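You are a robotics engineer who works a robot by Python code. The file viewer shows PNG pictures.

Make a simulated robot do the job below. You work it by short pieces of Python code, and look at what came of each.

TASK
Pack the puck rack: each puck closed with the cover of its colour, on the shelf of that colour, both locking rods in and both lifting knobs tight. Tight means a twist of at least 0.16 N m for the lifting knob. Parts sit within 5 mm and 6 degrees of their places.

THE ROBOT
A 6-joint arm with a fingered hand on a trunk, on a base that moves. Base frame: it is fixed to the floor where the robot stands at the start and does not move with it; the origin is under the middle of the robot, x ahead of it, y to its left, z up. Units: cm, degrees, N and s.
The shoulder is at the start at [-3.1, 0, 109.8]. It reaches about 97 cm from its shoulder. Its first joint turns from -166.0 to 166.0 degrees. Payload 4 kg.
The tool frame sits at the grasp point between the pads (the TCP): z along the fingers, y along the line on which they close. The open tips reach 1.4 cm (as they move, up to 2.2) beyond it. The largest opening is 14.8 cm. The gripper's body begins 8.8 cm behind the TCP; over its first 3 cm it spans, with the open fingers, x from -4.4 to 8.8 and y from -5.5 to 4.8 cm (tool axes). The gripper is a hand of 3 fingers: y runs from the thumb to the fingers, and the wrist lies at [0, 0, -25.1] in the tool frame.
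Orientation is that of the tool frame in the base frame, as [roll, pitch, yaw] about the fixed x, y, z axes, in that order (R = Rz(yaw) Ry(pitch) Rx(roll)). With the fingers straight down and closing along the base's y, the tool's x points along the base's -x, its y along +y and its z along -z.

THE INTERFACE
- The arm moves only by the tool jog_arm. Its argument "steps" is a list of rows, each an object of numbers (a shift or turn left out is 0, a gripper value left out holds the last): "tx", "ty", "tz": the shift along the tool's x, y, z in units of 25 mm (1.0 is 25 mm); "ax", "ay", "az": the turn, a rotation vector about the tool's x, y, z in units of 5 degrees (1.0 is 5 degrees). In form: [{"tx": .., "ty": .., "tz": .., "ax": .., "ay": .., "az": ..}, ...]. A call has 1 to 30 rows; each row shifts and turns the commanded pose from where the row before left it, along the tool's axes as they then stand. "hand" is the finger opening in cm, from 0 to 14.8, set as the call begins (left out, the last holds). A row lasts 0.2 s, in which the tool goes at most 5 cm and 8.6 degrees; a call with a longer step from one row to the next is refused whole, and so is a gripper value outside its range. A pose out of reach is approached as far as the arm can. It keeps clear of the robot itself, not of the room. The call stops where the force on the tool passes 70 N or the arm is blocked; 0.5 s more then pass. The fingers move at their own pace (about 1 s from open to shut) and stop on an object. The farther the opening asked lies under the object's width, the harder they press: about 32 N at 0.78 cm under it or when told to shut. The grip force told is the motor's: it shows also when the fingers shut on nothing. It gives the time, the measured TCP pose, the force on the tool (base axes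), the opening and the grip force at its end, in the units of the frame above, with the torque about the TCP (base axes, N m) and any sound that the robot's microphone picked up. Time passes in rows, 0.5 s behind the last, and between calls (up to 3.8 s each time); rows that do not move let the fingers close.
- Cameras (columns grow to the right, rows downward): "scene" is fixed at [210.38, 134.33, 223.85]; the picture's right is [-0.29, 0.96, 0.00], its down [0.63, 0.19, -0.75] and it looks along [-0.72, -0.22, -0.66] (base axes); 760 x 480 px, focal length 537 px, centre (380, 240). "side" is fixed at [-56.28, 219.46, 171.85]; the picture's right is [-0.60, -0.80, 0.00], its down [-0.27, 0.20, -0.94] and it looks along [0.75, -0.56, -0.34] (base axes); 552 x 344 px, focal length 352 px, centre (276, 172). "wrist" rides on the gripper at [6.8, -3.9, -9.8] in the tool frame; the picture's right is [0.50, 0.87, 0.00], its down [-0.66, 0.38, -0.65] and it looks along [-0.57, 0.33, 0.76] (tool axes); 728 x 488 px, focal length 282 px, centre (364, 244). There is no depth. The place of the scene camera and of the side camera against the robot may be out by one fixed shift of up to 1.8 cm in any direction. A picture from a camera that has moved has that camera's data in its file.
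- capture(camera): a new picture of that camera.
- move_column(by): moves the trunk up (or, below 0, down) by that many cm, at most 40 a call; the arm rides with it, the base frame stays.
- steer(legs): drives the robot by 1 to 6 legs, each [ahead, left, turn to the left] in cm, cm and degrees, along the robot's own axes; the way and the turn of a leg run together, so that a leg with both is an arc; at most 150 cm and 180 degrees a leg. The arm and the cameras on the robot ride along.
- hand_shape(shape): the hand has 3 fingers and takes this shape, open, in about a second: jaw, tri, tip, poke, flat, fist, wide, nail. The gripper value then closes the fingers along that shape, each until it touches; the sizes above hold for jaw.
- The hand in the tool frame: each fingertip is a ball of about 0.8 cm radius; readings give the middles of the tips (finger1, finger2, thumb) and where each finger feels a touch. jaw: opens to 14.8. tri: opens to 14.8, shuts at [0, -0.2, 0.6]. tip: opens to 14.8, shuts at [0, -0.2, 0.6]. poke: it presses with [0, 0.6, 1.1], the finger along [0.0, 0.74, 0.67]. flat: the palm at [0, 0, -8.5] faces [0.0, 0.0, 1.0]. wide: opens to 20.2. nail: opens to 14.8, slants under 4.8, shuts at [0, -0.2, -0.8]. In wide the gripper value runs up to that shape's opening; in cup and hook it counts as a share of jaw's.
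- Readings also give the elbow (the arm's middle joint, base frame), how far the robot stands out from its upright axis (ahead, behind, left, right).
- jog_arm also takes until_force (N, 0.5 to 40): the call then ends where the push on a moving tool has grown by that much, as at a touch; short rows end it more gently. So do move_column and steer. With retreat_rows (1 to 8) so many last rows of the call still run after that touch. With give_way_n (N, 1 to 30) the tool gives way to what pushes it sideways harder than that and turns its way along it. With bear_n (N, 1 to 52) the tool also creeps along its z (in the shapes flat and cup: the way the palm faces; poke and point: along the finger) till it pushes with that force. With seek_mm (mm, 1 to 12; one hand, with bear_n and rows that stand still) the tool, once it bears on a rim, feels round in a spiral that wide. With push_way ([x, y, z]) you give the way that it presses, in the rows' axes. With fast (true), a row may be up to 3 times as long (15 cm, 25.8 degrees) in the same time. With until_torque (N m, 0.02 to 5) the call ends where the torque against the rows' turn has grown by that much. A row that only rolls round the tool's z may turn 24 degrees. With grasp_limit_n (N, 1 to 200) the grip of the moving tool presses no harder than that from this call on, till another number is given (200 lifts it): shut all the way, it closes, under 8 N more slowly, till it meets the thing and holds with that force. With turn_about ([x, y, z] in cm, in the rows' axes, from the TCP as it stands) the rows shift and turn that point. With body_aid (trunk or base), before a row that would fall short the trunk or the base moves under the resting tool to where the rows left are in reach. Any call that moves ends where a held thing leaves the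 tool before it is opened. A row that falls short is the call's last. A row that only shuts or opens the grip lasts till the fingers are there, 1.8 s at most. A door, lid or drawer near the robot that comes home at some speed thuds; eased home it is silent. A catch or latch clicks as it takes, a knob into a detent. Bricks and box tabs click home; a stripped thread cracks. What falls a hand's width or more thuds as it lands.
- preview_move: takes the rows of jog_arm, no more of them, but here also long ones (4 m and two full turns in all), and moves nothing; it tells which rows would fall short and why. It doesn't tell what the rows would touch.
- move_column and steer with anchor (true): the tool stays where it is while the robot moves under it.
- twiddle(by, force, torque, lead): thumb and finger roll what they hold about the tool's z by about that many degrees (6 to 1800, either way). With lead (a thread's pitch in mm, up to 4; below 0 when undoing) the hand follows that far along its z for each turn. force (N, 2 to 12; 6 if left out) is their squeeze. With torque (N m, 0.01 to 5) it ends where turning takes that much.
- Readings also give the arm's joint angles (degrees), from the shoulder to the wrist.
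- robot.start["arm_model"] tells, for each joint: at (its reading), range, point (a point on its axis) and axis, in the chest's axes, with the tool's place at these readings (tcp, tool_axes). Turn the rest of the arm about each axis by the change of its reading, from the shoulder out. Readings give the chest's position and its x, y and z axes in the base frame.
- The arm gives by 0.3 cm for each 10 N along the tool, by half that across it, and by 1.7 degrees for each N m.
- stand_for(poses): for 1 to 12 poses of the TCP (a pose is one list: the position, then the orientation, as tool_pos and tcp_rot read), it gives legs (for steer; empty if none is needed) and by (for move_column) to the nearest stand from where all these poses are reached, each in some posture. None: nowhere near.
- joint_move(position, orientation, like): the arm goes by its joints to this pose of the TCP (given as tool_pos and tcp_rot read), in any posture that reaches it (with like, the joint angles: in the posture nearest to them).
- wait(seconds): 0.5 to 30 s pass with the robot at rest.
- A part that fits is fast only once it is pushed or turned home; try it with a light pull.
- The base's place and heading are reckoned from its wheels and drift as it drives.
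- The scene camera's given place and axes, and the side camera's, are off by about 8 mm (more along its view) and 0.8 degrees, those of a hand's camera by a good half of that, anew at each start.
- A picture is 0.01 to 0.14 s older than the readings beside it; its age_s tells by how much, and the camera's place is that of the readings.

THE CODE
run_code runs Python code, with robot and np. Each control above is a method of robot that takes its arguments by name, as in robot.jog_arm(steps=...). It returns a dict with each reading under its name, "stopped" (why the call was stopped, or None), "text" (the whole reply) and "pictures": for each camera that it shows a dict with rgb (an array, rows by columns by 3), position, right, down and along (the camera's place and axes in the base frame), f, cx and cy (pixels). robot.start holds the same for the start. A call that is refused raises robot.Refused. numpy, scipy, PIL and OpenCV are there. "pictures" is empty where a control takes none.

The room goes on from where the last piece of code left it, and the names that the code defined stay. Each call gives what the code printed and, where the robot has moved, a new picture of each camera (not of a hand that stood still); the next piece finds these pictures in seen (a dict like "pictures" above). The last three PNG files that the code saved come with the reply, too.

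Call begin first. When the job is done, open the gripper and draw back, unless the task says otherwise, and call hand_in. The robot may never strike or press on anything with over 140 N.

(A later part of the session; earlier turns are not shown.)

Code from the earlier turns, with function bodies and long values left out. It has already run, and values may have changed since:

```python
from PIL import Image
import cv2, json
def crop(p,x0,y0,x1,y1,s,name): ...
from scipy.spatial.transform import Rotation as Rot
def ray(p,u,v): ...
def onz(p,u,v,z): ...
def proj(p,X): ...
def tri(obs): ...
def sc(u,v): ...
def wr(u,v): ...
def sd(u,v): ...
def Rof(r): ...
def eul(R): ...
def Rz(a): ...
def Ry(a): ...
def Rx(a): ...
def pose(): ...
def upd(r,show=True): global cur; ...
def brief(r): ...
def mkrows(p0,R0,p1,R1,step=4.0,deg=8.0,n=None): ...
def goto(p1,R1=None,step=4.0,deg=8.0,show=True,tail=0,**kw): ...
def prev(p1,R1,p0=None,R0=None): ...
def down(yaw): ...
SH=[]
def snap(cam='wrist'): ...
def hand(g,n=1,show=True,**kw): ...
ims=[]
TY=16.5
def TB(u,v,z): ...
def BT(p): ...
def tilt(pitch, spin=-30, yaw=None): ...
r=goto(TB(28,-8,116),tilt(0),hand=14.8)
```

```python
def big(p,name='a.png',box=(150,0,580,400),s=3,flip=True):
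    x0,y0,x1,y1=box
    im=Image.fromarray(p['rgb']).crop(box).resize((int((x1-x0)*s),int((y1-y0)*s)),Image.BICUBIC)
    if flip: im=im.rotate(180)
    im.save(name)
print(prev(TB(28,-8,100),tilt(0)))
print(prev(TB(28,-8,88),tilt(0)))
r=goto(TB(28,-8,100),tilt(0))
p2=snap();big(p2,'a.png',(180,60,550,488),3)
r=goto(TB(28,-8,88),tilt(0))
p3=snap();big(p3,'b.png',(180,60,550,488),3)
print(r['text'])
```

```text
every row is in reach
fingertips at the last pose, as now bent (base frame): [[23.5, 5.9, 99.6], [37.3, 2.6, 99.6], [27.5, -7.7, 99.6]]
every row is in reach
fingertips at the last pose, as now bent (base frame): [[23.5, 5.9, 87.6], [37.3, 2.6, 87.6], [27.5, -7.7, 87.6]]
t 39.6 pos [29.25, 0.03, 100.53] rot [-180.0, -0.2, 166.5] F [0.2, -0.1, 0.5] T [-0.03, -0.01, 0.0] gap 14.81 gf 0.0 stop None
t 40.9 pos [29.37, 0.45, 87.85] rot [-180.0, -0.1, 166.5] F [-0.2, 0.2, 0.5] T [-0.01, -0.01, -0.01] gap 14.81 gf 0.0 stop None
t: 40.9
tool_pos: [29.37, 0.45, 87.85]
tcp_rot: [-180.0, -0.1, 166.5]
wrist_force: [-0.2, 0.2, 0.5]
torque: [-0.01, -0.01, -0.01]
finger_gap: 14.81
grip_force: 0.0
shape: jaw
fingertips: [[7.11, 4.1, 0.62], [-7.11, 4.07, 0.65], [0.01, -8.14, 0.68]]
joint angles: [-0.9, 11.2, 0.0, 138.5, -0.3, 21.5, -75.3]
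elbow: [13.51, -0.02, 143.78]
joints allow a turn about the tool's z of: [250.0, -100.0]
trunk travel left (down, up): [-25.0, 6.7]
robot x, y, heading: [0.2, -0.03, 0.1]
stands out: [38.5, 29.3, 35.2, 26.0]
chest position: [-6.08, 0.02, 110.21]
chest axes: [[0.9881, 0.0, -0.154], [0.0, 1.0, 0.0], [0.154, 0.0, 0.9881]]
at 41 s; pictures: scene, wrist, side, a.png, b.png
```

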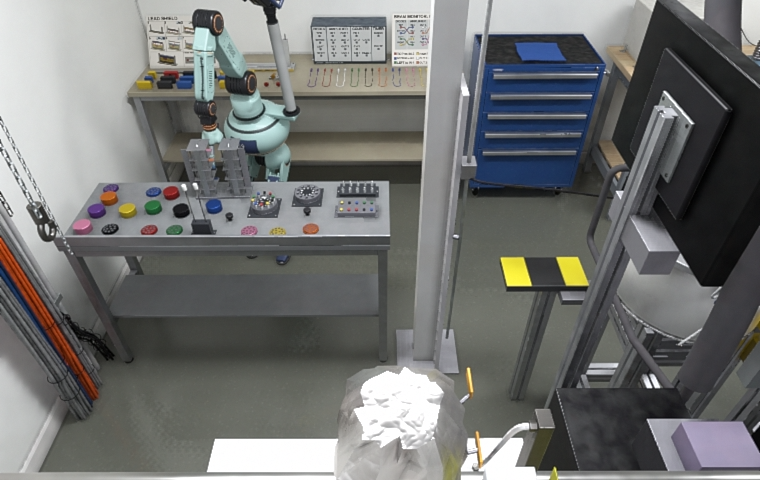

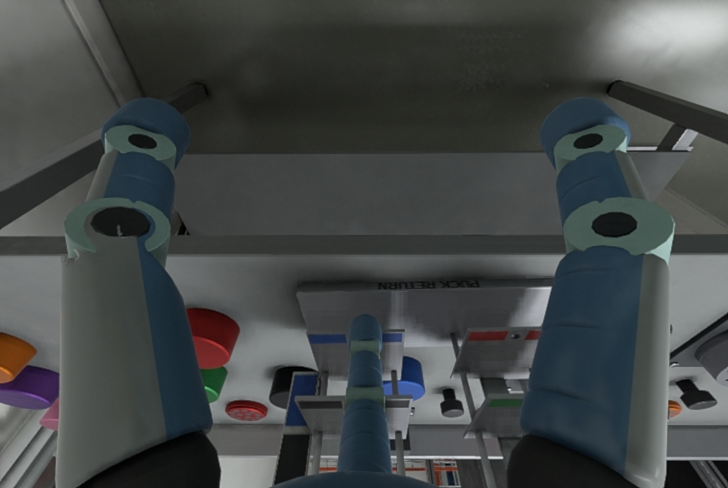

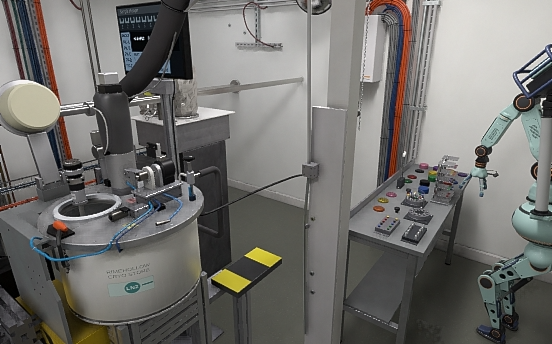

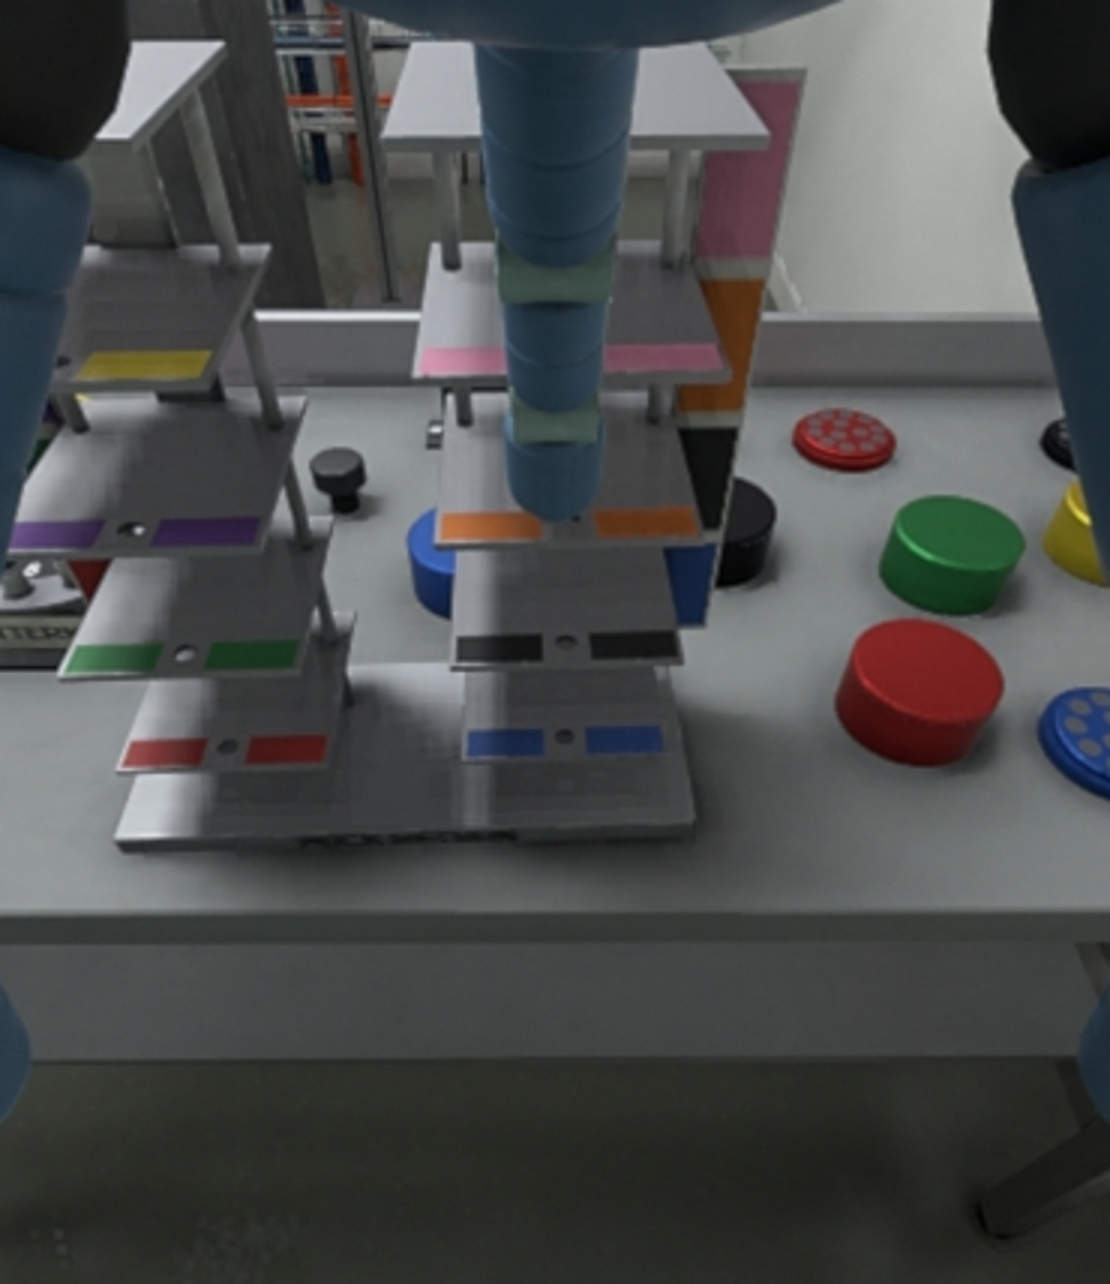

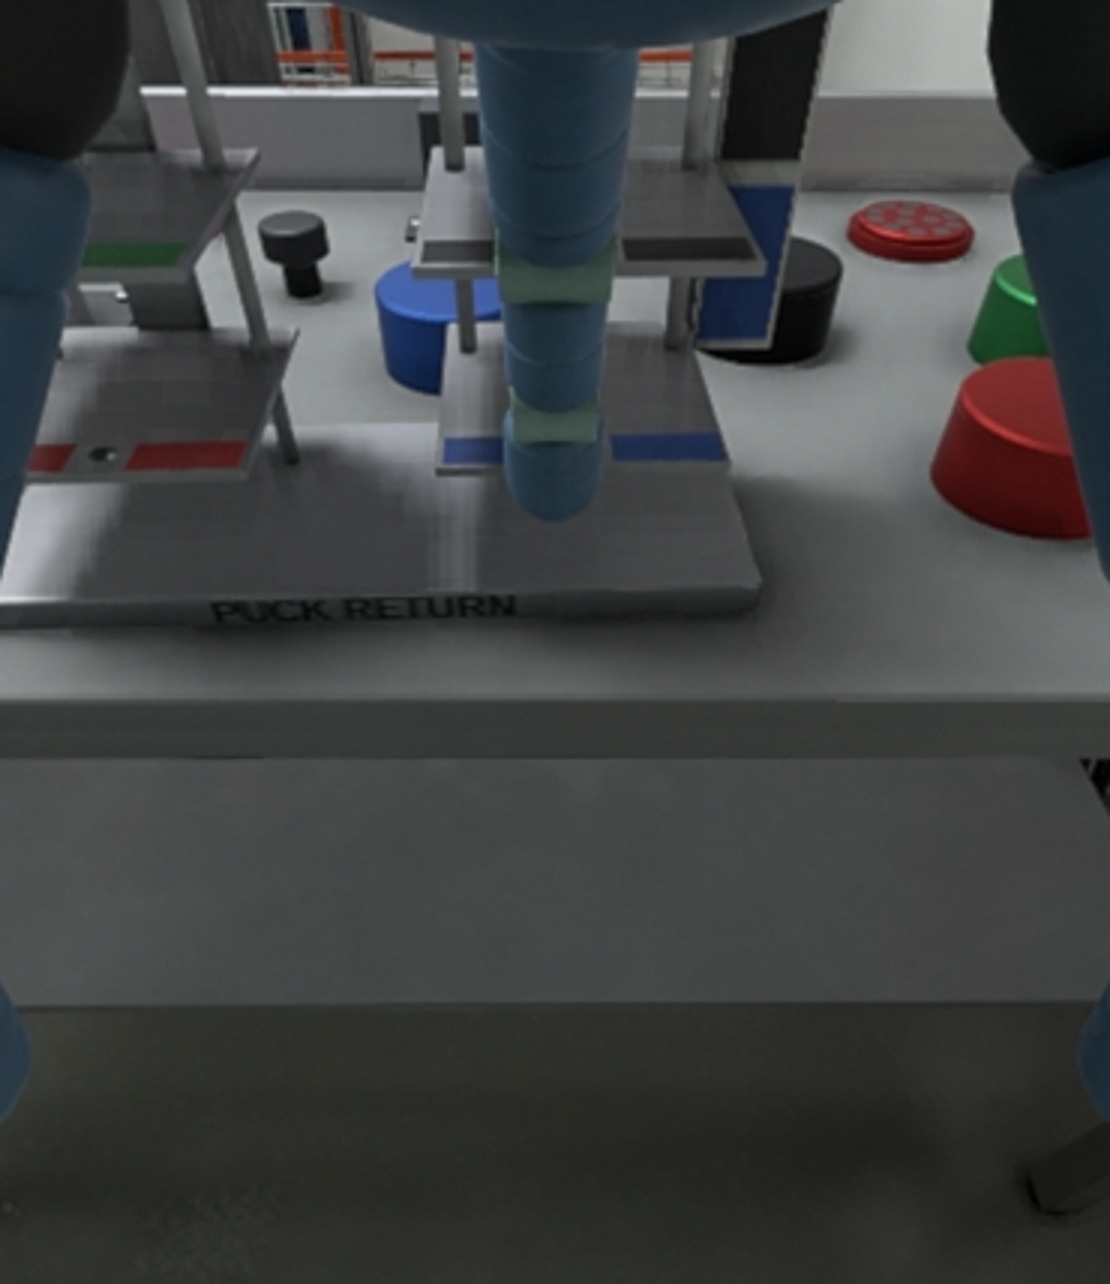

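```python
def rest(n=3,show=False):
    r=robot.jog_arm(steps=[dict(tx=0.0)]*n);upd(r,False)
    if show: brief(r)
    return r
def go(p1,R1=None,step=4.0,deg=8.0,show=True,fix=False,**kw):
    p1=np.array(p1,float)
    if R1 is None: R1=pose()[1]
    r=goto(p1,R1,step,deg,show=False,tail=3,**kw)
    if fix and not r['stopped']:
        for i in range(2):
            p,R=pose()
            if np.linalg.norm(p-p1)<0.06 and np.degrees(Rot.from_matrix(R.T@R1).magnitude())<0.2: break
            r=goto(p1,R1,step,deg,show=False,tail=3)
    if show:
        p,R=pose();print('T',BT(p),'err',p-p1,'%.2f'%np.degrees(Rot.from_matrix(R.T@R1).magnitude()),'F',r['wrist_force'],'gap',r['finger_gap'],'gf',r['grip_force'],'q',r['joint angles'],r['stopped'] or '',r.get('sound',''))
    return r
rest()
CAL=[snap()]
go(TB(28,-8,100),tilt(0));CAL.append(snap())
go(TB(30,-30,100),tilt(0));CAL.append(snap())
for (u,v,z,sp) in [(44,-31,92,-30),(48,-31,100,-30),(48,-31,92,30),(48,-31,92,-90),(48,-31,100,-90),(48,-31,92,-150),(48,-31,100,-150)]:
    t=prev(TB(u,v,z),tilt(0,sp))
    if not t.startswith('every'): print(t);continue
    r=go(TB(u,v,z),tilt(0,sp));CAL.append(snap())
def sheet(ps,name='a.png',cols=3,s=0.7):
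    ims=[cv2.resize(p['rgb'] if isinstance(p,dict) else p,None,fx=s,fy=s,interpolation=cv2.INTER_AREA if s<1 else cv2.INTER_CUBIC) for p in ps]
    while len(ims)%cols: ims.append(ims[0]*0)
    Image.fromarray(np.vstack([np.hstack(ims[i:i+cols]) for i in range(0,len(ims),cols)])).save(name)
sheet(CAL[1:])
```

```text
T [28.11 -7.89 99.92] err [ 0.07  0.14 -0.08] 0.22 F [-0.3, 0.3, 0.1] gap 14.81 gf 0.0 q [-1.0, -6.4, 0.0, 133.3, -0.2, 44.0, -75.3]  
T [ 30.21 -30.23  99.78] err [ 0.26 -0.17 -0.22] 0.22 F [0.5, 0.2, -0.3] gap 14.81 gf 0.0 q [28.3, 11.9, 0.0, 109.5, 5.5, 50.8, -108.0]  
T [ 44.19 -30.75  92.06] err [0.11 0.3  0.06] 0.42 F [0.2, 0.1, 0.1] gap 14.81 gf 0.0 q [17.9, 32.3, 0.0, 87.9, 3.4, 51.5, -96.7]  
T [ 47.58 -30.96 100.37] err [-0.42 -0.08  0.37] 0.22 F [-0.4, -0.3, -0.2] gap 14.81 gf 0.0 q [16.4, 30.9, 0.0, 75.2, 2.7, 65.3, -93.7]  
T [ 48.   -30.95  91.74] err [-0.02  0.05 -0.26] 0.36 F [-1.1, 0.1, -0.2] gap 14.81 gf 0.0 q [16.1, 37.1, 0.0, 79.1, 3.2, 55.4, -154.4]  
T [ 47.9  -30.95  92.13] err [-0.11  0.02  0.13] 0.37 F [0.6, -0.5, 0.2] gap 14.81 gf 0.1 q [16.0, 36.9, 0.0, 78.7, 2.9, 56.0, -33.7]  
T [ 47.89 -31.03  99.73] err [-0.1  -0.06 -0.27] 0.30 F [-0.5, 0.2, -0.3] gap 14.81 gf 0.0 q [16.3, 31.9, 0.0, 74.3, 2.7, 65.3, -34.1]  
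T [ 48.12 -30.98  92.11] err [0.11 0.05 0.11] 0.32 F [-0.2, -0.6, -0.5] gap 14.81 gf 0.0 q [16.0, 37.1, 0.0, 78.3, 3.1, 56.1, 26.2]  
T [ 47.69 -31.07 100.12] err [-0.28 -0.16  0.12] 0.25 F [-0.1, -0.4, 0.6] gap 14.81 gf 0.0 q [16.6, 31.3, 0.0, 74.9, 2.9, 65.3, 25.6]
at 59 s; pictures: scene, wrist, side, a.png
```

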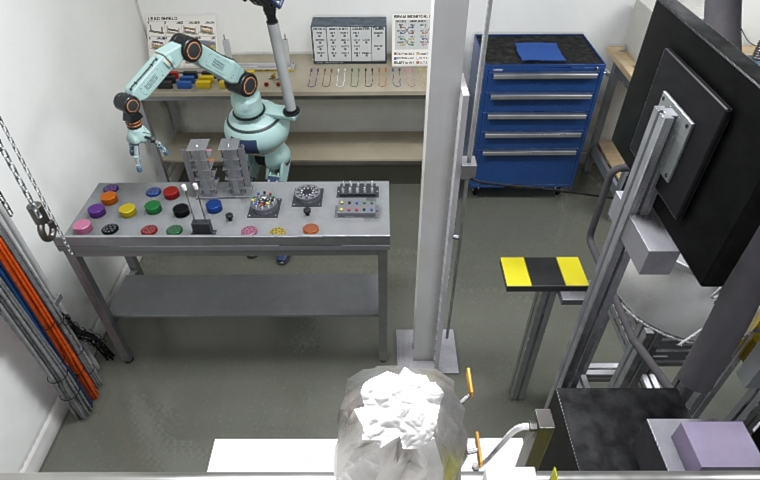

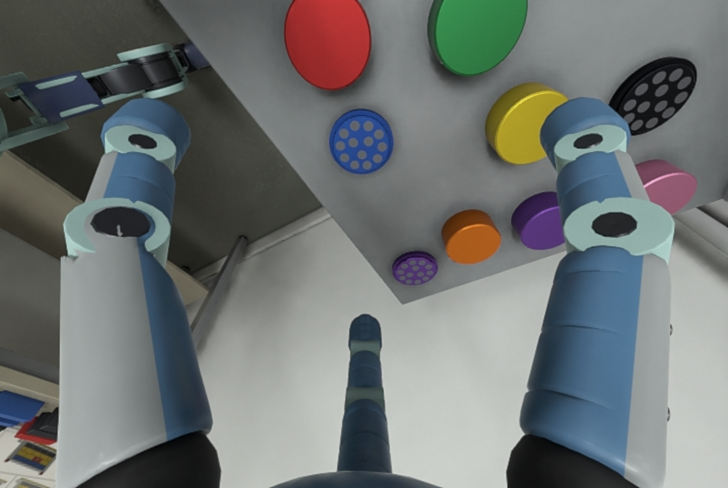

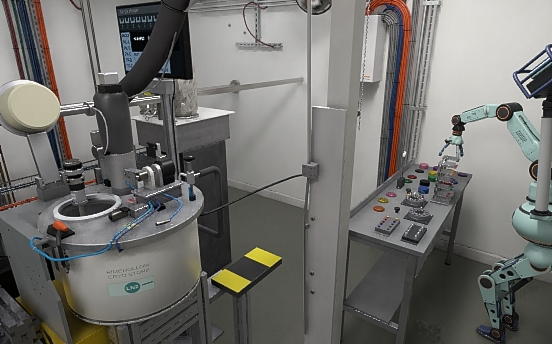

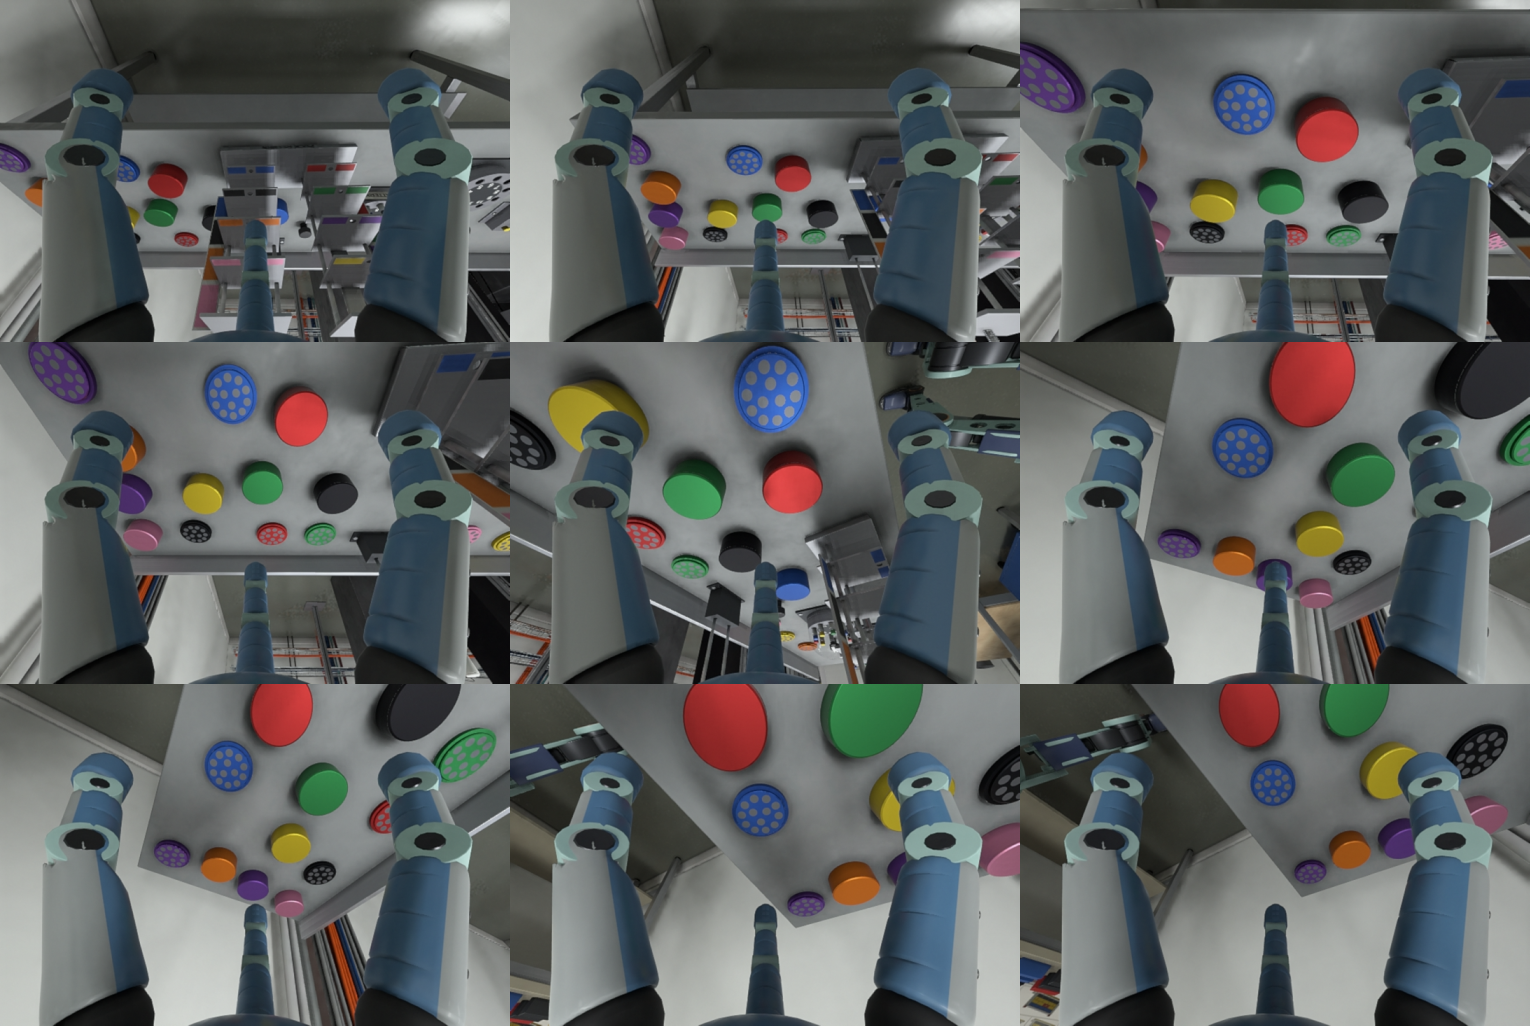

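```python
CP,CR=pose()
def goc(p1,R1=None,step=4.0,deg=8.0,tail=3,show=True,**kw):
    global CP,CR
    p1=np.array(p1,float)
    if R1 is None: R1=CR
    rows=mkrows(CP,CR,p1,R1,step,deg)+[dict(tx=0.0)]*tail
    while rows:
        r=robot.jog_arm(steps=rows[:30],**kw);rows=rows[30:]
        upd(r,False)
        if r['stopped']: break
    CP,CR=p1,R1
    p,R=pose()
    if show: print('T',BT(p),'err',BT(p-p1),BT(np.degrees(Rot.from_matrix(R@R1.T).as_rotvec())),'F',r['wrist_force'],'gap',r['finger_gap'],'gf',r['grip_force'],'q',r['joint angles'],r['stopped'] or '',r.get('sound',''))
    return r
for (u,v,z,pt,sp) in [(44,-34,92,0,-210),(44,-34,99,0,-210),(44,-34,92,0,-270),(44,-34,92,0,-150),(44,-34,88,0,-90),(44,-34,88,0,-30),(44,-34,88,0,30),(42,-34,92,25,-30),(42,-34,92,25,-120),(42,-34,92,35,-210),(44,-34,92,0,-210),(44,-34,92,0,-120)]:
    R1=tilt(pt,sp)
    t=prev(TB(u,v,z),R1)
    if not t.startswith('every'): print(t);continue
    r=goc(TB(u,v,z),R1);CAL.append(snap())
for i in range(3):
    rest(2,True)
sheet(CAL[10:],cols=3,s=0.6)
```

```text
T [ 44.21 -34.1   91.84] err [ 0.21 -0.1  -0.16] [-0.09  0.05  0.1 ] F [0.2, -0.4, -0.8] gap 14.81 gf 0.1 q [20.6, 35.3, 0.0, 82.6, 3.7, 53.8, 80.9]  
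T [ 44.15 -33.99  98.88] err [ 0.15  0.01 -0.12] [-0.09  0.05  0.2 ] F [0.2, -0.4, -0.2] gap 14.81 gf 0.1 q [21.1, 30.2, 0.0, 79.5, 3.5, 62.1, 80.9]  
T [ 44.22 -33.92  91.86] err [ 0.22  0.08 -0.14] [-0.1  0.  -0.2] F [-0.9, -0.4, 0.7] gap 14.81 gf 0.0 q [20.4, 35.2, 0.0, 82.7, 3.7, 53.8, 141.4]  
T [ 44.18 -33.94  91.88] err [ 0.18  0.06 -0.12] [0.09 0.05 0.  ] F [-0.3, -0.7, 0.7] gap 14.81 gf 0.0 q [20.5, 35.2, 0.0, 82.6, 3.9, 54.0, 21.0]  
T [ 44.29 -33.96  87.93] err [ 0.29  0.04 -0.07] [-0.  -0.1 -0.1] F [0.2, -0.5, 0.3] gap 14.81 gf 0.1 q [20.2, 38.7, 0.0, 83.5, 4.0, 49.5, -39.0]  
T [ 44.24 -33.95  87.91] err [ 0.24  0.05 -0.09] [ 0.09 -0.05 -0.3 ] F [-1.1, -0.2, -0.2] gap 14.81 gf 0.0 q [20.3, 38.7, 0.0, 83.6, 4.1, 49.5, -99.0]  
T [ 44.24 -33.96  87.91] err [ 0.24  0.04 -0.09] [ 0.04  0.14 -0.  ] F [0.2, 1.6, -0.4] gap 14.81 gf 0.0 q [20.2, 38.7, 0.0, 83.6, 3.8, 49.5, -159.0]  
T [ 42.23 -33.96  92.08] err [0.23 0.04 0.08] [ 0.04 -0.06 -0.07] F [-0.5, 0.8, -0.6] gap 14.81 gf 0.0 q [29.5, 26.0, 0.0, 106.3, 47.6, 30.1, -144.7]  
T [ 42.19 -34.    92.07] err [ 0.19 -0.    0.07] [-0.27 -0.09 -0.22] F [0.4, 0.7, -0.2] gap 14.81 gf 0.0 q [29.3, 26.1, 0.0, 106.5, 47.8, 29.6, -55.0]  
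T [ 42.25 -34.06  91.97] err [ 0.25 -0.06 -0.03] [-0.01 -0.02  0.18] F [0.0, 0.0, 0.0] gap 14.81 gf 0.0 q [32.6, 26.1, 0.0, 111.9, 75.1, 31.0, 6.3]  
T [ 44.2  -34.01  91.81] err [ 0.2  -0.01 -0.19] [-0.26  0.15  0.1 ] F [-0.3, 0.2, 0.6] gap 14.81 gf 0.1 q [20.4, 35.2, 0.0, 82.7, 3.6, 53.8, 81.1]  
T [ 44.23 -33.89  91.89] err [ 0.23  0.11 -0.11] [-0.5  -0.06 -0.3 ] F [0.6, -0.3, -0.3] gap 14.81 gf 0.0 q [20.3, 35.1, 0.0, 83.1, 3.5, 53.3, -8.5]  
t 89.1 pos [52.03, -19.93, 91.89] rot [179.7, 0.4, 76.1] F [-0.3, 0.7, -0.6] T [-0.03, -0.03, 0.01] gap 14.81 gf 0.1 stop None
t 89.6 pos [52.03, -19.93, 91.89] rot [179.7, 0.4, 76.1] F [0.4, 0.2, 0.2] T [0.01, 0.0, 0.0] gap 14.81 gf 0.1 stop None
t 90.1 pos [52.03, -19.93, 91.89] rot [179.7, 0.4, 76.1] F [-0.8, -0.6, 0.2] T [-0.01, -0.02, 0.03] gap 14.81 gf 0.0 stop None
at 90 s; pictures: scene, wrist, side, a.png
```

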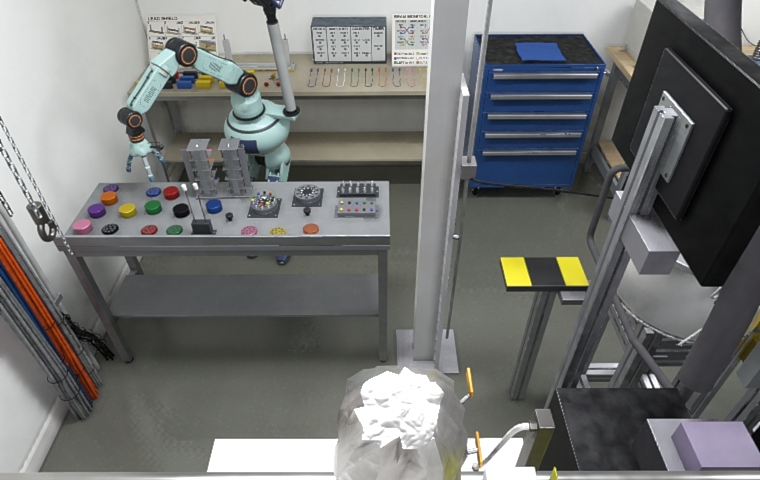

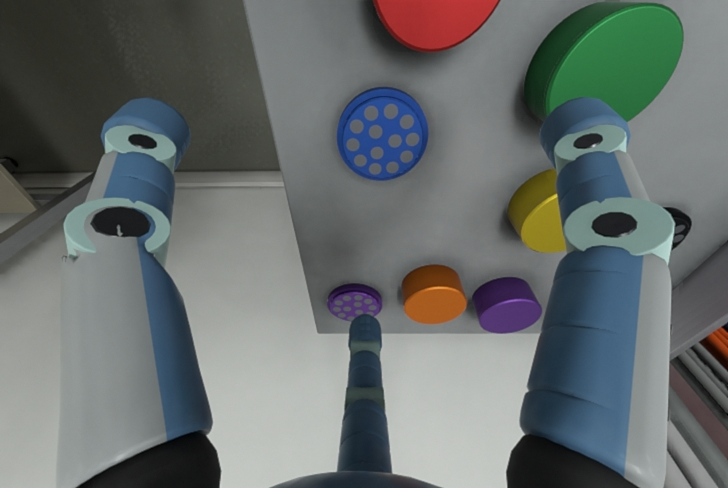

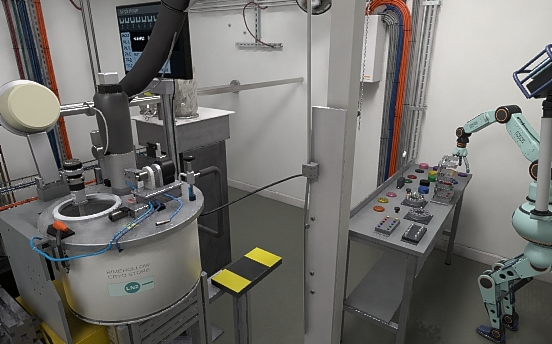

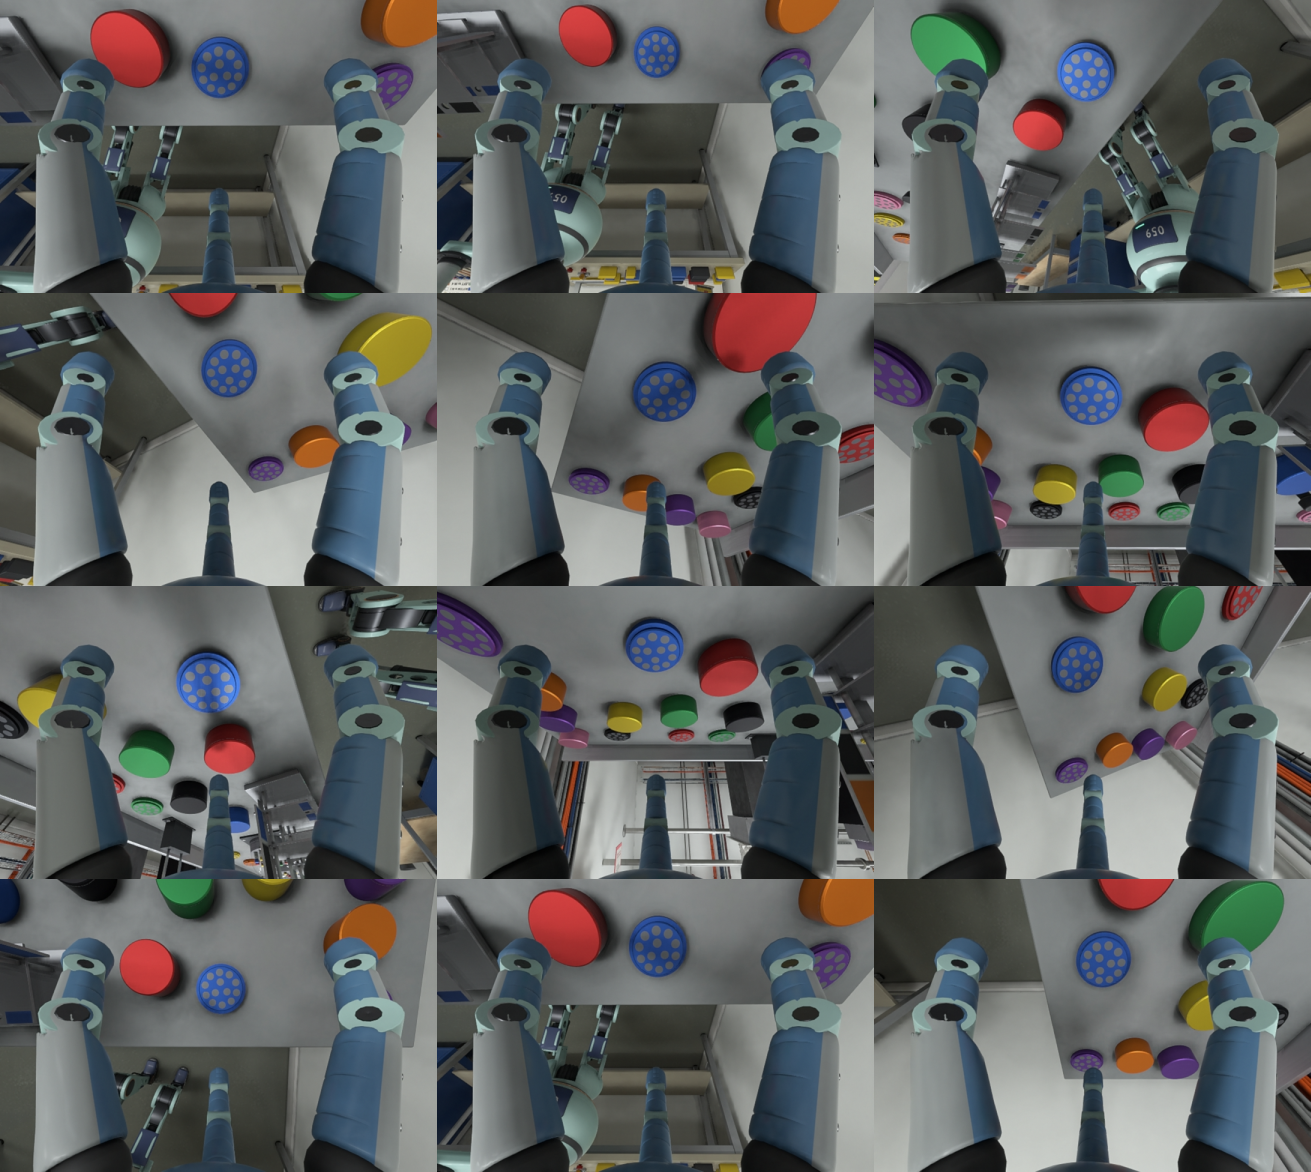

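```python
from scipy.optimize import least_squares
from scipy import ndimage as ndi
def camR(p): return np.array([p['right'],p['down'],p['along']],float).T
for p in CAL[:22:3]:
    print(p['tR'].T@(p['position']-p['tp']),np.degrees(Rot.from_matrix(p['tR'].T@camR(p)).as_rotvec()))
def spots(p,c,rad=2.9,z=None):
    # grey spots of a puck whose top centre is about c
    th=np.linspace(0,2*np.pi,40)
    ring=np.array(c)+np.c_[np.cos(th),np.sin(th),0*th]*(rad+1.2)
    if np.any((ring-p['position'])@p['along']<3): return np.zeros((0,2))
    poly=proj(p,ring)
    m=np.zeros(p['rgb'].shape[:2],np.uint8);cv2.fillPoly(m,[np.round(poly).astype(np.int32)],1)
    rgb=p['rgb'].astype(float);sat=(rgb.max(2)-rgb.min(2))/(rgb.max(2)+8)
    col=(sat>0.38)&(m>0)
    lab,n=ndi.label(col)
    if n==0: return np.zeros((0,2))
    k=np.argmax(ndi.sum(col,lab,range(1,n+1)))+1
    col=lab==k
    holes=ndi.binary_fill_holes(col)&~col
    lab,n=ndi.label(holes);out=[]
    ch=rgb.max(2)-rgb.min(2)
    for i in range(1,n+1):
        h=lab==i
        if h.sum()<8: continue
        hd=ndi.binary_dilation(h,iterations=1)
        hi=np.median(ch[ndi.binary_dilation(h,iterations=2)&~hd]);lo=np.percentile(ch[h],20)
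        w=np.clip((hi-ch)/(hi-lo+1e-6),0,1)*hd
        yy,xx=np.nonzero(hd);ww=w[yy,xx]
        out.append([(xx*ww).sum()/ww.sum()+0.5,(yy*ww).sum()/ww.sum()+0.5])
    return np.array(out).reshape(-1,2)
cb=np.array([52.28,-19.53,81.2])
for i,p in enumerate(CAL):
    s=spots(p,cb)
    if len(s): 
        X=np.array([onz(p,*q,81.2) for q in s]);m=X.mean(0)
        print(i,len(s),BT(m),np.sort(np.linalg.norm(X-m,axis=1)))
crop(CAL[-1],320,70,450,200,7,'a.png')
crop(CAL[15],300,100,600,300,4,'b.png')
```

```text
[ 6.7  -3.92 -9.8 ] [-36.97 -21.42  57.3 ]
[ 6.85 -3.96 -9.87] [-36.96 -21.26  57.42]
[ 6.66 -3.94 -9.84] [-36.94 -21.31  57.26]
[ 6.87 -3.83 -9.92] [-37.02 -21.16  57.37]
[ 6.87 -4.12 -9.93] [-36.98 -21.29  57.41]
[ 6.72 -3.97 -9.85] [-36.92 -21.39  57.25]
[ 6.76 -3.86 -9.67] [-36.94 -21.34  57.26]
[ 6.86 -3.78 -9.83] [-36.81 -21.4   57.32]
1 4 [ 45.8 -32.5  81.2] [0.69 1.05 1.35 1.47]
2 13 [ 45.31 -34.04  81.2 ] [0.9  0.91 0.91 2.14 2.15 2.15 2.16 2.16 2.16 2.16 2.16 2.17 2.17]
3 13 [ 45.33 -34.1   81.2 ] [0.91 0.91 0.91 2.17 2.17 2.17 2.17 2.18 2.18 2.18 2.18 2.18 2.18]
4 13 [ 45.09 -34.04  81.2 ] [0.9  0.91 0.91 2.16 2.16 2.17 2.17 2.17 2.17 2.17 2.17 2.17 2.17]
5 13 [ 45.27 -34.21  81.2 ] [0.92 0.92 0.92 2.19 2.19 2.19 2.19 2.19 2.19 2.19 2.19 2.19 2.2 ]
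6 13 [ 45.47 -34.13  81.2 ] [0.91 0.91 0.92 2.17 2.18 2.18 2.18 2.18 2.18 2.18 2.18 2.18 2.19]
7 13 [ 45.51 -33.82  81.2 ] [0.91 0.91 0.91 2.16 2.17 2.17 2.17 2.17 2.17 2.18 2.18 2.18 2.18]
8 13 [ 45.66 -34.17  81.2 ] [0.91 0.91 0.91 2.17 2.17 2.17 2.17 2.17 2.18 2.18 2.18 2.18 2.18]
9 13 [ 45.84 -34.13  81.2 ] [0.91 0.91 0.91 2.16 2.17 2.17 2.17 2.17 2.17 2.18 2.18 2.18 2.18]
10 13 [ 45.67 -34.35  81.2 ] [0.9  0.9  0.91 2.16 2.16 2.16 2.16 2.16 2.17 2.17 2.17 2.17 2.17]
11 12 [ 45.61 -34.32  81.2 ] [0.74 0.94 1.05 1.99 2.02 2.03 2.12 2.13 2.24 2.24 2.32 2.32]
12 13 [ 45.58 -34.49  81.2 ] [0.91 0.91 0.91 2.17 2.17 2.17 2.17 2.18 2.18 2.18 2.18 2.18 2.18]
13 13 [ 45.77 -34.09  81.2 ] [0.92 0.92 0.92 2.18 2.19 2.19 2.19 2.19 2.19 2.19 2.19 2.2  2.2 ]
14 13 [ 45.66 -33.96  81.2 ] [0.9  0.92 0.92 2.18 2.18 2.18 2.18 2.19 2.19 2.19 2.19 2.19 2.19]
15 13 [ 45.38 -34.18  81.2 ] [0.91 0.91 0.91 2.17 2.17 2.18 2.18 2.18 2.18 2.18 2.18 2.19 2.19]
16 13 [ 45.37 -34.22  81.2 ] [0.91 0.91 0.91 2.18 2.18 2.19 2.19 2.19 2.19 2.19 2.19 2.19 2.2 ]
17 13 [ 45.39 -34.    81.2 ] [0.9  0.9  0.91 2.15 2.16 2.16 2.16 2.16 2.16 2.17 2.17 2.17 2.17]
18 13 [ 45.68 -34.05  81.2 ] [0.91 0.91 0.92 2.17 2.18 2.18 2.18 2.18 2.18 2.18 2.18 2.18 2.18]
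19 13 [ 45.73 -34.25  81.2 ] [0.92 0.92 0.92 2.19 2.19 2.2  2.2  2.2  2.2  2.2  2.2  2.2  2.2 ]
20 13 [ 45.69 -34.27  81.2 ] [0.9  0.91 0.91 2.17 2.17 2.18 2.18 2.18 2.18 2.18 2.18 2.18 2.19]
21 13 [ 45.71 -33.98  81.2 ] [0.91 0.91 0.91 2.17 2.17 2.17 2.17 2.17 2.18 2.18 2.18 2.18 2.18]
at 90 s; pictures: a.png, b.png
```

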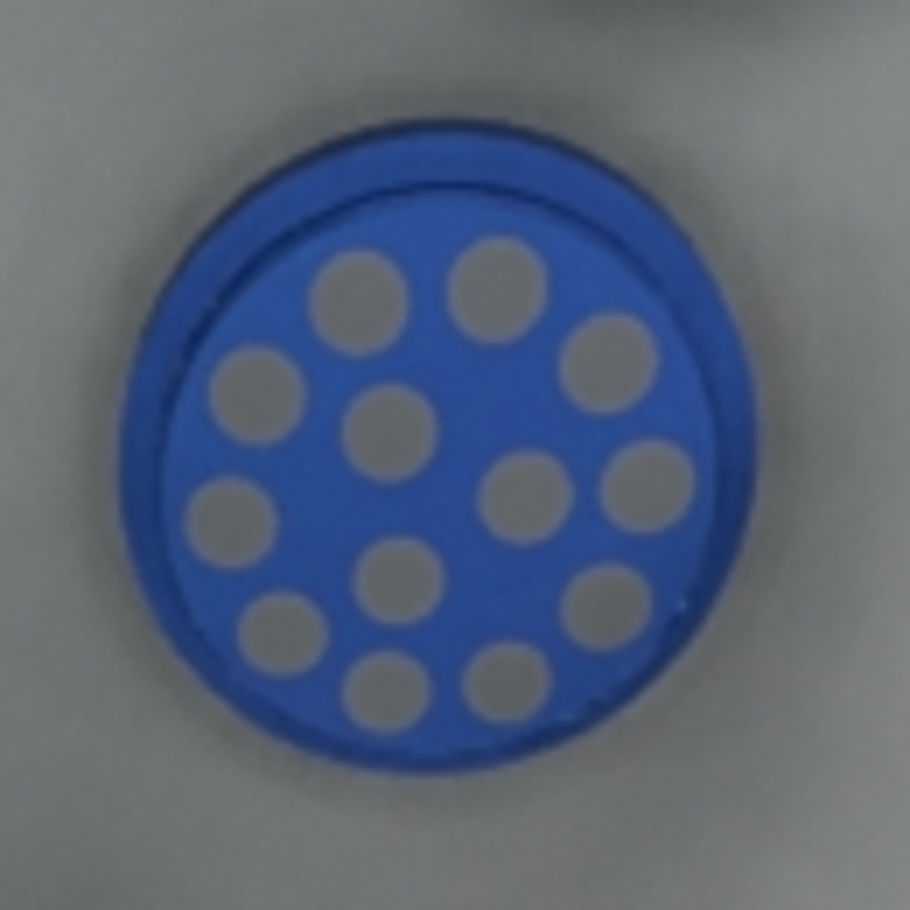

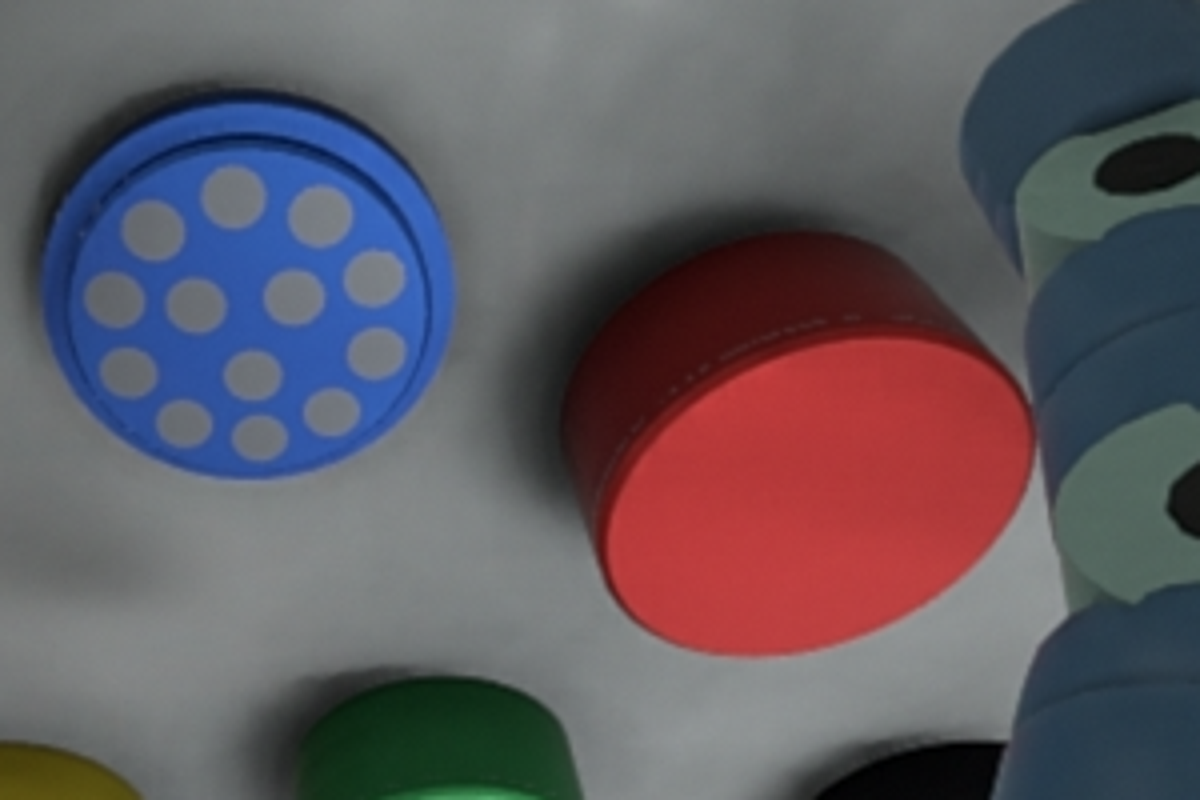

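```python
# nominal hand-eye = mean over pictures
HP0=np.mean([p['tR'].T@(p['position']-p['tp']) for p in SH],0)
HR0=Rot.from_matrix([p['tR'].T@camR(p) for p in SH]).mean().as_matrix()
print(HP0)
def toolpose(p):
    # mean of the two noisy readings
    Rc=camR(p)@HR0.T;pc=p['position']-Rc@HP0
    R=Rot.from_matrix([Rc,p['tR']]).mean().as_matrix()
    return (pc+p['tp'])/2,R
guess={'blue':TB(45.5,-34.15,81.2)}
guess['purple']=onz(CAL[9],415,268,81.2);guess['green']=onz(CAL[7],(465/0.7),(755-684)/0.7,81.2);guess['red']=onz(CAL[4],271/0.7,(534-342)/0.7,81.2)
print({k:BT(v) for k,v in guess.items()})
obs=[]
for i,p in enumerate(CAL):
    for k,c in guess.items():
        s=spots(p,c)
        if len(s)==13: obs.append((i,k,s))
print([(i,k) for i,k,s in obs])
keys=[k for k in guess if any(o[1]==k for o in obs)]
def model(c,ph1,ph2,r1,r2):
    a=ph1+np.arange(10)*2*np.pi/10;b=ph2+np.arange(3)*2*np.pi/3
    return np.array(c)+np.r_[np.c_[np.cos(a),np.sin(a),0*a]*r1,np.c_[np.cos(b),np.sin(b),0*b]*r2]
init={};OB=[]
for i,k,s in obs:
    X=np.array([onz(CAL[i],*q,81.2) for q in s]);m=X.mean(0);d=(X-m)[:,:2];rr=np.linalg.norm(d,axis=1);an=np.arctan2(d[:,1],d[:,0])
    if k not in init: init[k]=[m[0],m[1],np.angle(np.exp(10j*an[rr>1.5]).sum())/10,np.angle(np.exp(3j*an[rr<1.5]).sum())/3]
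    M=model(m,init[k][2],init[k][3],2.18,0.91)
    idx=[np.argmin(np.linalg.norm(X-q,axis=1)) for q in M]
    OB.append((i,k,s[idx]))
views=sorted({o[0] for o in OB});TP={i:toolpose(CAL[i]) for i in views}
def res(x,dist=True):
    hp=HP0+x[:3];hR=HR0@Rot.from_rotvec(np.radians(x[3:6])).as_matrix();z,r1,r2,k1,df=x[6:11]
    pk={k:x[11+4*j:15+4*j] for j,k in enumerate(keys)};vv=x[11+4*len(keys):].reshape(-1,6)
    out=[]
    for i,k,s in OB:
        e=vv[views.index(i)];tp,tR=TP[i];tp=tp+e[:3];tR=tR@Rot.from_rotvec(np.radians(e[3:])).as_matrix()
        C=tp+tR@hp;R=tR@hR
        M=(model([pk[k][0],pk[k][1],z],pk[k][2],pk[k][3],r1,r2)-C)@R
        n=M[:,:2]/M[:,2:];n=n*(1+k1*(n**2).sum(1,keepdims=True))
        out.append(((n*(281.9+df)+[364,244])-s).ravel()/0.2)
    out.append((vv/[0.05,0.05,0.05,0.1,0.1,0.1]).ravel())
    out.append(x[:6]/0.6);out.append([k1/(0.05 if dist else 1e-6),df/(3 if dist else 1e-4)])
    return np.concatenate(out)
x0=np.r_[np.zeros(6),81.2,2.18,0.91,0,0,np.concatenate([init[k] for k in keys]),np.zeros(6*len(views))]
for dist in (True,False):
    sol=least_squares(res,x0,args=(dist,))
    J=sol.jac;sd_=np.sqrt(np.diag(np.linalg.inv(J.T@J)))
    print(np.round(sol.x[:11],3).tolist(),np.round(sd_[:11],3).tolist(),'rms px',np.sqrt(np.mean(sol.fun[:26*len(OB)]**2))*0.2, 'view rms',sol.x[11+4*len(keys):].reshape(-1,6).std(0))
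    print({k:BT([*sol.x[11+4*j:13+4*j],sol.x[6]]) for j,k in enumerate(keys)})
```

```text
[ 6.81 -3.9  -9.87]
{'blue': array([ 45.5 , -34.15,  81.2 ]), 'purple': array([ 43.6 , -53.58,  81.2 ]), 'green': array([ 71.85, -16.26,  81.2 ]), 'red': array([ 70.69, -27.58,  81.2 ])}
[(2, 'blue'), (3, 'blue'), (4, 'blue'), (5, 'blue'), (6, 'blue'), (7, 'blue'), (8, 'blue'), (9, 'blue'), (10, 'blue'), (11, 'blue'), (12, 'blue'), (13, 'blue'), (14, 'blue'), (15, 'blue'), (16, 'blue'), (17, 'blue'), (18, 'blue'), (19, 'blue'), (20, 'blue'), (21, 'blue')]
[-0.07, 0.011, 0.134, -0.38, -0.25, -0.162, 81.338, 2.147, 0.898, 0.004, 1.851] [0.053, 0.044, 0.102, 0.111, 0.136, 0.155, 0.072, 0.008, 0.004, 0.003, 1.259] rms px 0.04352586893134662 view rms [0.02 0.03 0.03 0.02 0.03 0.02]
{'blue': array([ 45.49, -34.18,  81.34])}
[-0.114, 0.023, 0.216, -0.469, -0.207, -0.177, 81.327, 2.153, 0.9, 0.0, 0.0] [0.043, 0.044, 0.086, 0.092, 0.133, 0.154, 0.071, 0.007, 0.003, 0.0, 0.0] rms px 0.04390498191161429 view rms [0.03 0.03 0.03 0.02 0.03 0.02]
{'blue': array([ 45.5 , -34.18,  81.33])}
at 90 s; pictures: none, as the robot has not moved
```

```python
HP=HP0+sol.x[:3];HR=HR0@Rot.from_rotvec(np.radians(sol.x[3:6])).as_matrix()
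def fixcam(p):
    if p.get('fixed'): return p
    tp,tR=toolpose(p);R=tR@HR
    q=dict(p);q.update(position=tp+tR@HP,right=R[:,0],down=R[:,1],along=R[:,2],fixed=True,tp=tp,tR=tR)
    return q
def look(): return fixcam(snap())
CF=[fixcam(p) for p in CAL]
from scipy.spatial import ConvexHull
TH=np.linspace(0,2*np.pi,72,endpoint=False)
def circ(c,R,z): return np.c_[c[0]+R*np.cos(TH),c[1]+R*np.sin(TH),0*TH+z]
def samp(img,uv):
    return np.stack([ndi.map_coordinates(img[...,c],[uv[...,1]-0.5,uv[...,0]-0.5],order=1,mode='nearest') for c in range(3)],-1)
def chroma(rgb):
    r=rgb.astype(float);return r-r.mean(2,keepdims=True)
def cyledges(p,c,prof,dark=False,w=4.0):
    # prof: list of (R,z) circles; returns (circle idx, angle idx, found pixel, normal)
    P3=np.vstack([circ(c,R,z) for R,z in prof])
    if np.any((P3-p['position'])@p['along']<2): return []
    uv=proj(p,P3);hv=ConvexHull(uv).vertices
    rgb=p['rgb'].astype(float)
    n=len(TH);out=[]
    cen=proj(p,[c[0],c[1],prof[-1][1]])
    ts=np.arange(-w,w+0.01,0.25)
    ref=None
    if not dark:
        ins=samp(rgb,cen+(uv[hv]-cen)*0.9);ins=ins-ins.mean(1,keepdims=True);ref=np.median(ins,0);ref/=np.linalg.norm(ref)+1e-9
    for h in hv:
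        k,j=divmod(h,n);t=uv[k*n+(j+1)%n]-uv[k*n+(j-1)%n];nn=np.array([t[1],-t[0]]);nn/=np.linalg.norm(nn)
        if nn@(uv[h]-uv[k*n:(k+1)*n].mean(0))<0: nn=-nn
        pts=uv[h]+ts[:,None]*nn
        if pts.min()<1 or pts[:,0].max()>727 or pts[:,1].max()>487: continue
        s=samp(rgb,pts)
        if dark:
            f=-s.mean(1)
            if np.abs(s-s.mean(1,keepdims=True)).max()>12 or s[:4].mean()>70: continue
        else:
            ch=s-s.mean(1,keepdims=True);f=ch@ref
            i0=ch[:4].mean(0)
            if i0@ref<0.9*np.linalg.norm(i0) or i0@ref<12 or np.linalg.norm(ch[-3:].mean(0))>12: continue
        g=-np.gradient(f);i=np.argmax(g)
        if g[i]<1.2 or i<3 or i>len(ts)-4: continue
        sl=slice(i-3,i+4);ww=np.clip(g[sl],0,None)
        out.append((k,j,uv[h]+nn*(ww@ts[sl])/ww.sum(),nn))
    return out
def fitcyl(ps,c,proff,par=(),dark=False,iters=(7,4,2.5,2.5),verbose=False):
    x=np.r_[c[:2],par].astype(float)
    for w in iters:
        E=[(p,cyledges(p,x[:2],proff(*x[2:]),dark,w)) for p in ps];E=[e for e in E if len(e[1])>=8]
        if not E: return None,0,0
        def rs(x):
            pr=np.array(proff(*x[2:]));o=[]
            for p,e in E:
                k=np.array([a[0] for a in e]);j=np.array([a[1] for a in e])
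                X=np.c_[x[0]+pr[k,0]*np.cos(TH[j]),x[1]+pr[k,0]*np.sin(TH[j]),pr[k,1]]
                o.append(((proj(p,X)-np.array([a[2] for a in e]))*np.array([a[3] for a in e])).sum(1))
            return np.concatenate(o)
        s=least_squares(rs,x,loss='soft_l1',f_scale=0.4);x=s.x
    return x,len(s.fun),np.median(np.abs(s.fun))
cov=lambda R,z0,z1:[(R,z0),(R,z1-0.15),(R-0.05,z1-0.04),(R-0.15,z1)]
x,n,e=fitcyl(CF[2:],TB(47.6,-25,0),cov,(3.3,80.2,83.2),iters=(9,7,4,2.5,2.5));print('red',BT([x[0],x[1],0]),x[2:],n,e)
c=onz(CF[4],262/0.7,(483-342)/0.7,83.2)
x,n,e=fitcyl(CF[2:],c,cov,(3.3,80.2,83.2),iters=(9,7,4,2.5,2.5));print('green',BT([x[0],x[1],0]),x[2:],n,e)
c=onz(CF[4],202/0.7,(495-342)/0.7,83.2)
x,n,e=fitcyl(CF[2:],c,cov,(3.3,80.2,83.2),iters=(9,7,4,2.5,2.5));print('yellow',BT([x[0],x[1],0]),x[2:],n,e)
pk=lambda R,z0,z1:[(R,z0),(R,z1),(2.85,81.33)]
x,n,e=fitcyl(CF[2:],TB(45.5,-34.18,0),pk,(3.3,80.2,80.9));print('bluepuck',BT([x[0],x[1],0]),x[2:],n,e)
def overlay(p,pts,box,s,name='a.png',lines=(),flip=False):
    x0,y0,x1,y1=box
    im=np.array(Image.fromarray(p['rgb']).crop(box).resize((int((x1-x0)*s),int((y1-y0)*s)),Image.BICUBIC))
    for X in pts:
        for q in np.atleast_2d(proj(p,X)): cv2.circle(im,(int((q[0]-x0)*s),int((q[1]-y0)*s)),1,(255,255,0),-1)
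    for L in lines:
        q=(proj(p,np.array(L))-[x0,y0])*s;cv2.polylines(im,[np.round(q).astype(np.int32)],False,(0,255,255),1)
    if flip: im=im[::-1,::-1]
    if name: Image.fromarray(im).save(name)
    return im
c=TB(45.5,-34.18,0)
overlay(CF[17],[circ(c,2.85,81.33),circ(c,x[2],x[3]),circ(c,x[2],x[4])],(300,40,430,170),8);
```

```text
red [ 47.77 -25.2    0.  ] [ 3.29 80.11 83.33] 1055 0.4631784158613718
green [ 58.13 -29.89   0.  ] [ 3.29 80.23 83.36] 763 0.3131083177631885
yellow [ 60.38 -40.05   0.  ] [ 3.29 80.23 83.41] 904 0.29924679632780127
bluepuck [ 45.5  -34.18   0.  ] [ 3.34 80.78 80.91] 1220 0.2573368910663687
at 90 s; pictures: a.png
```

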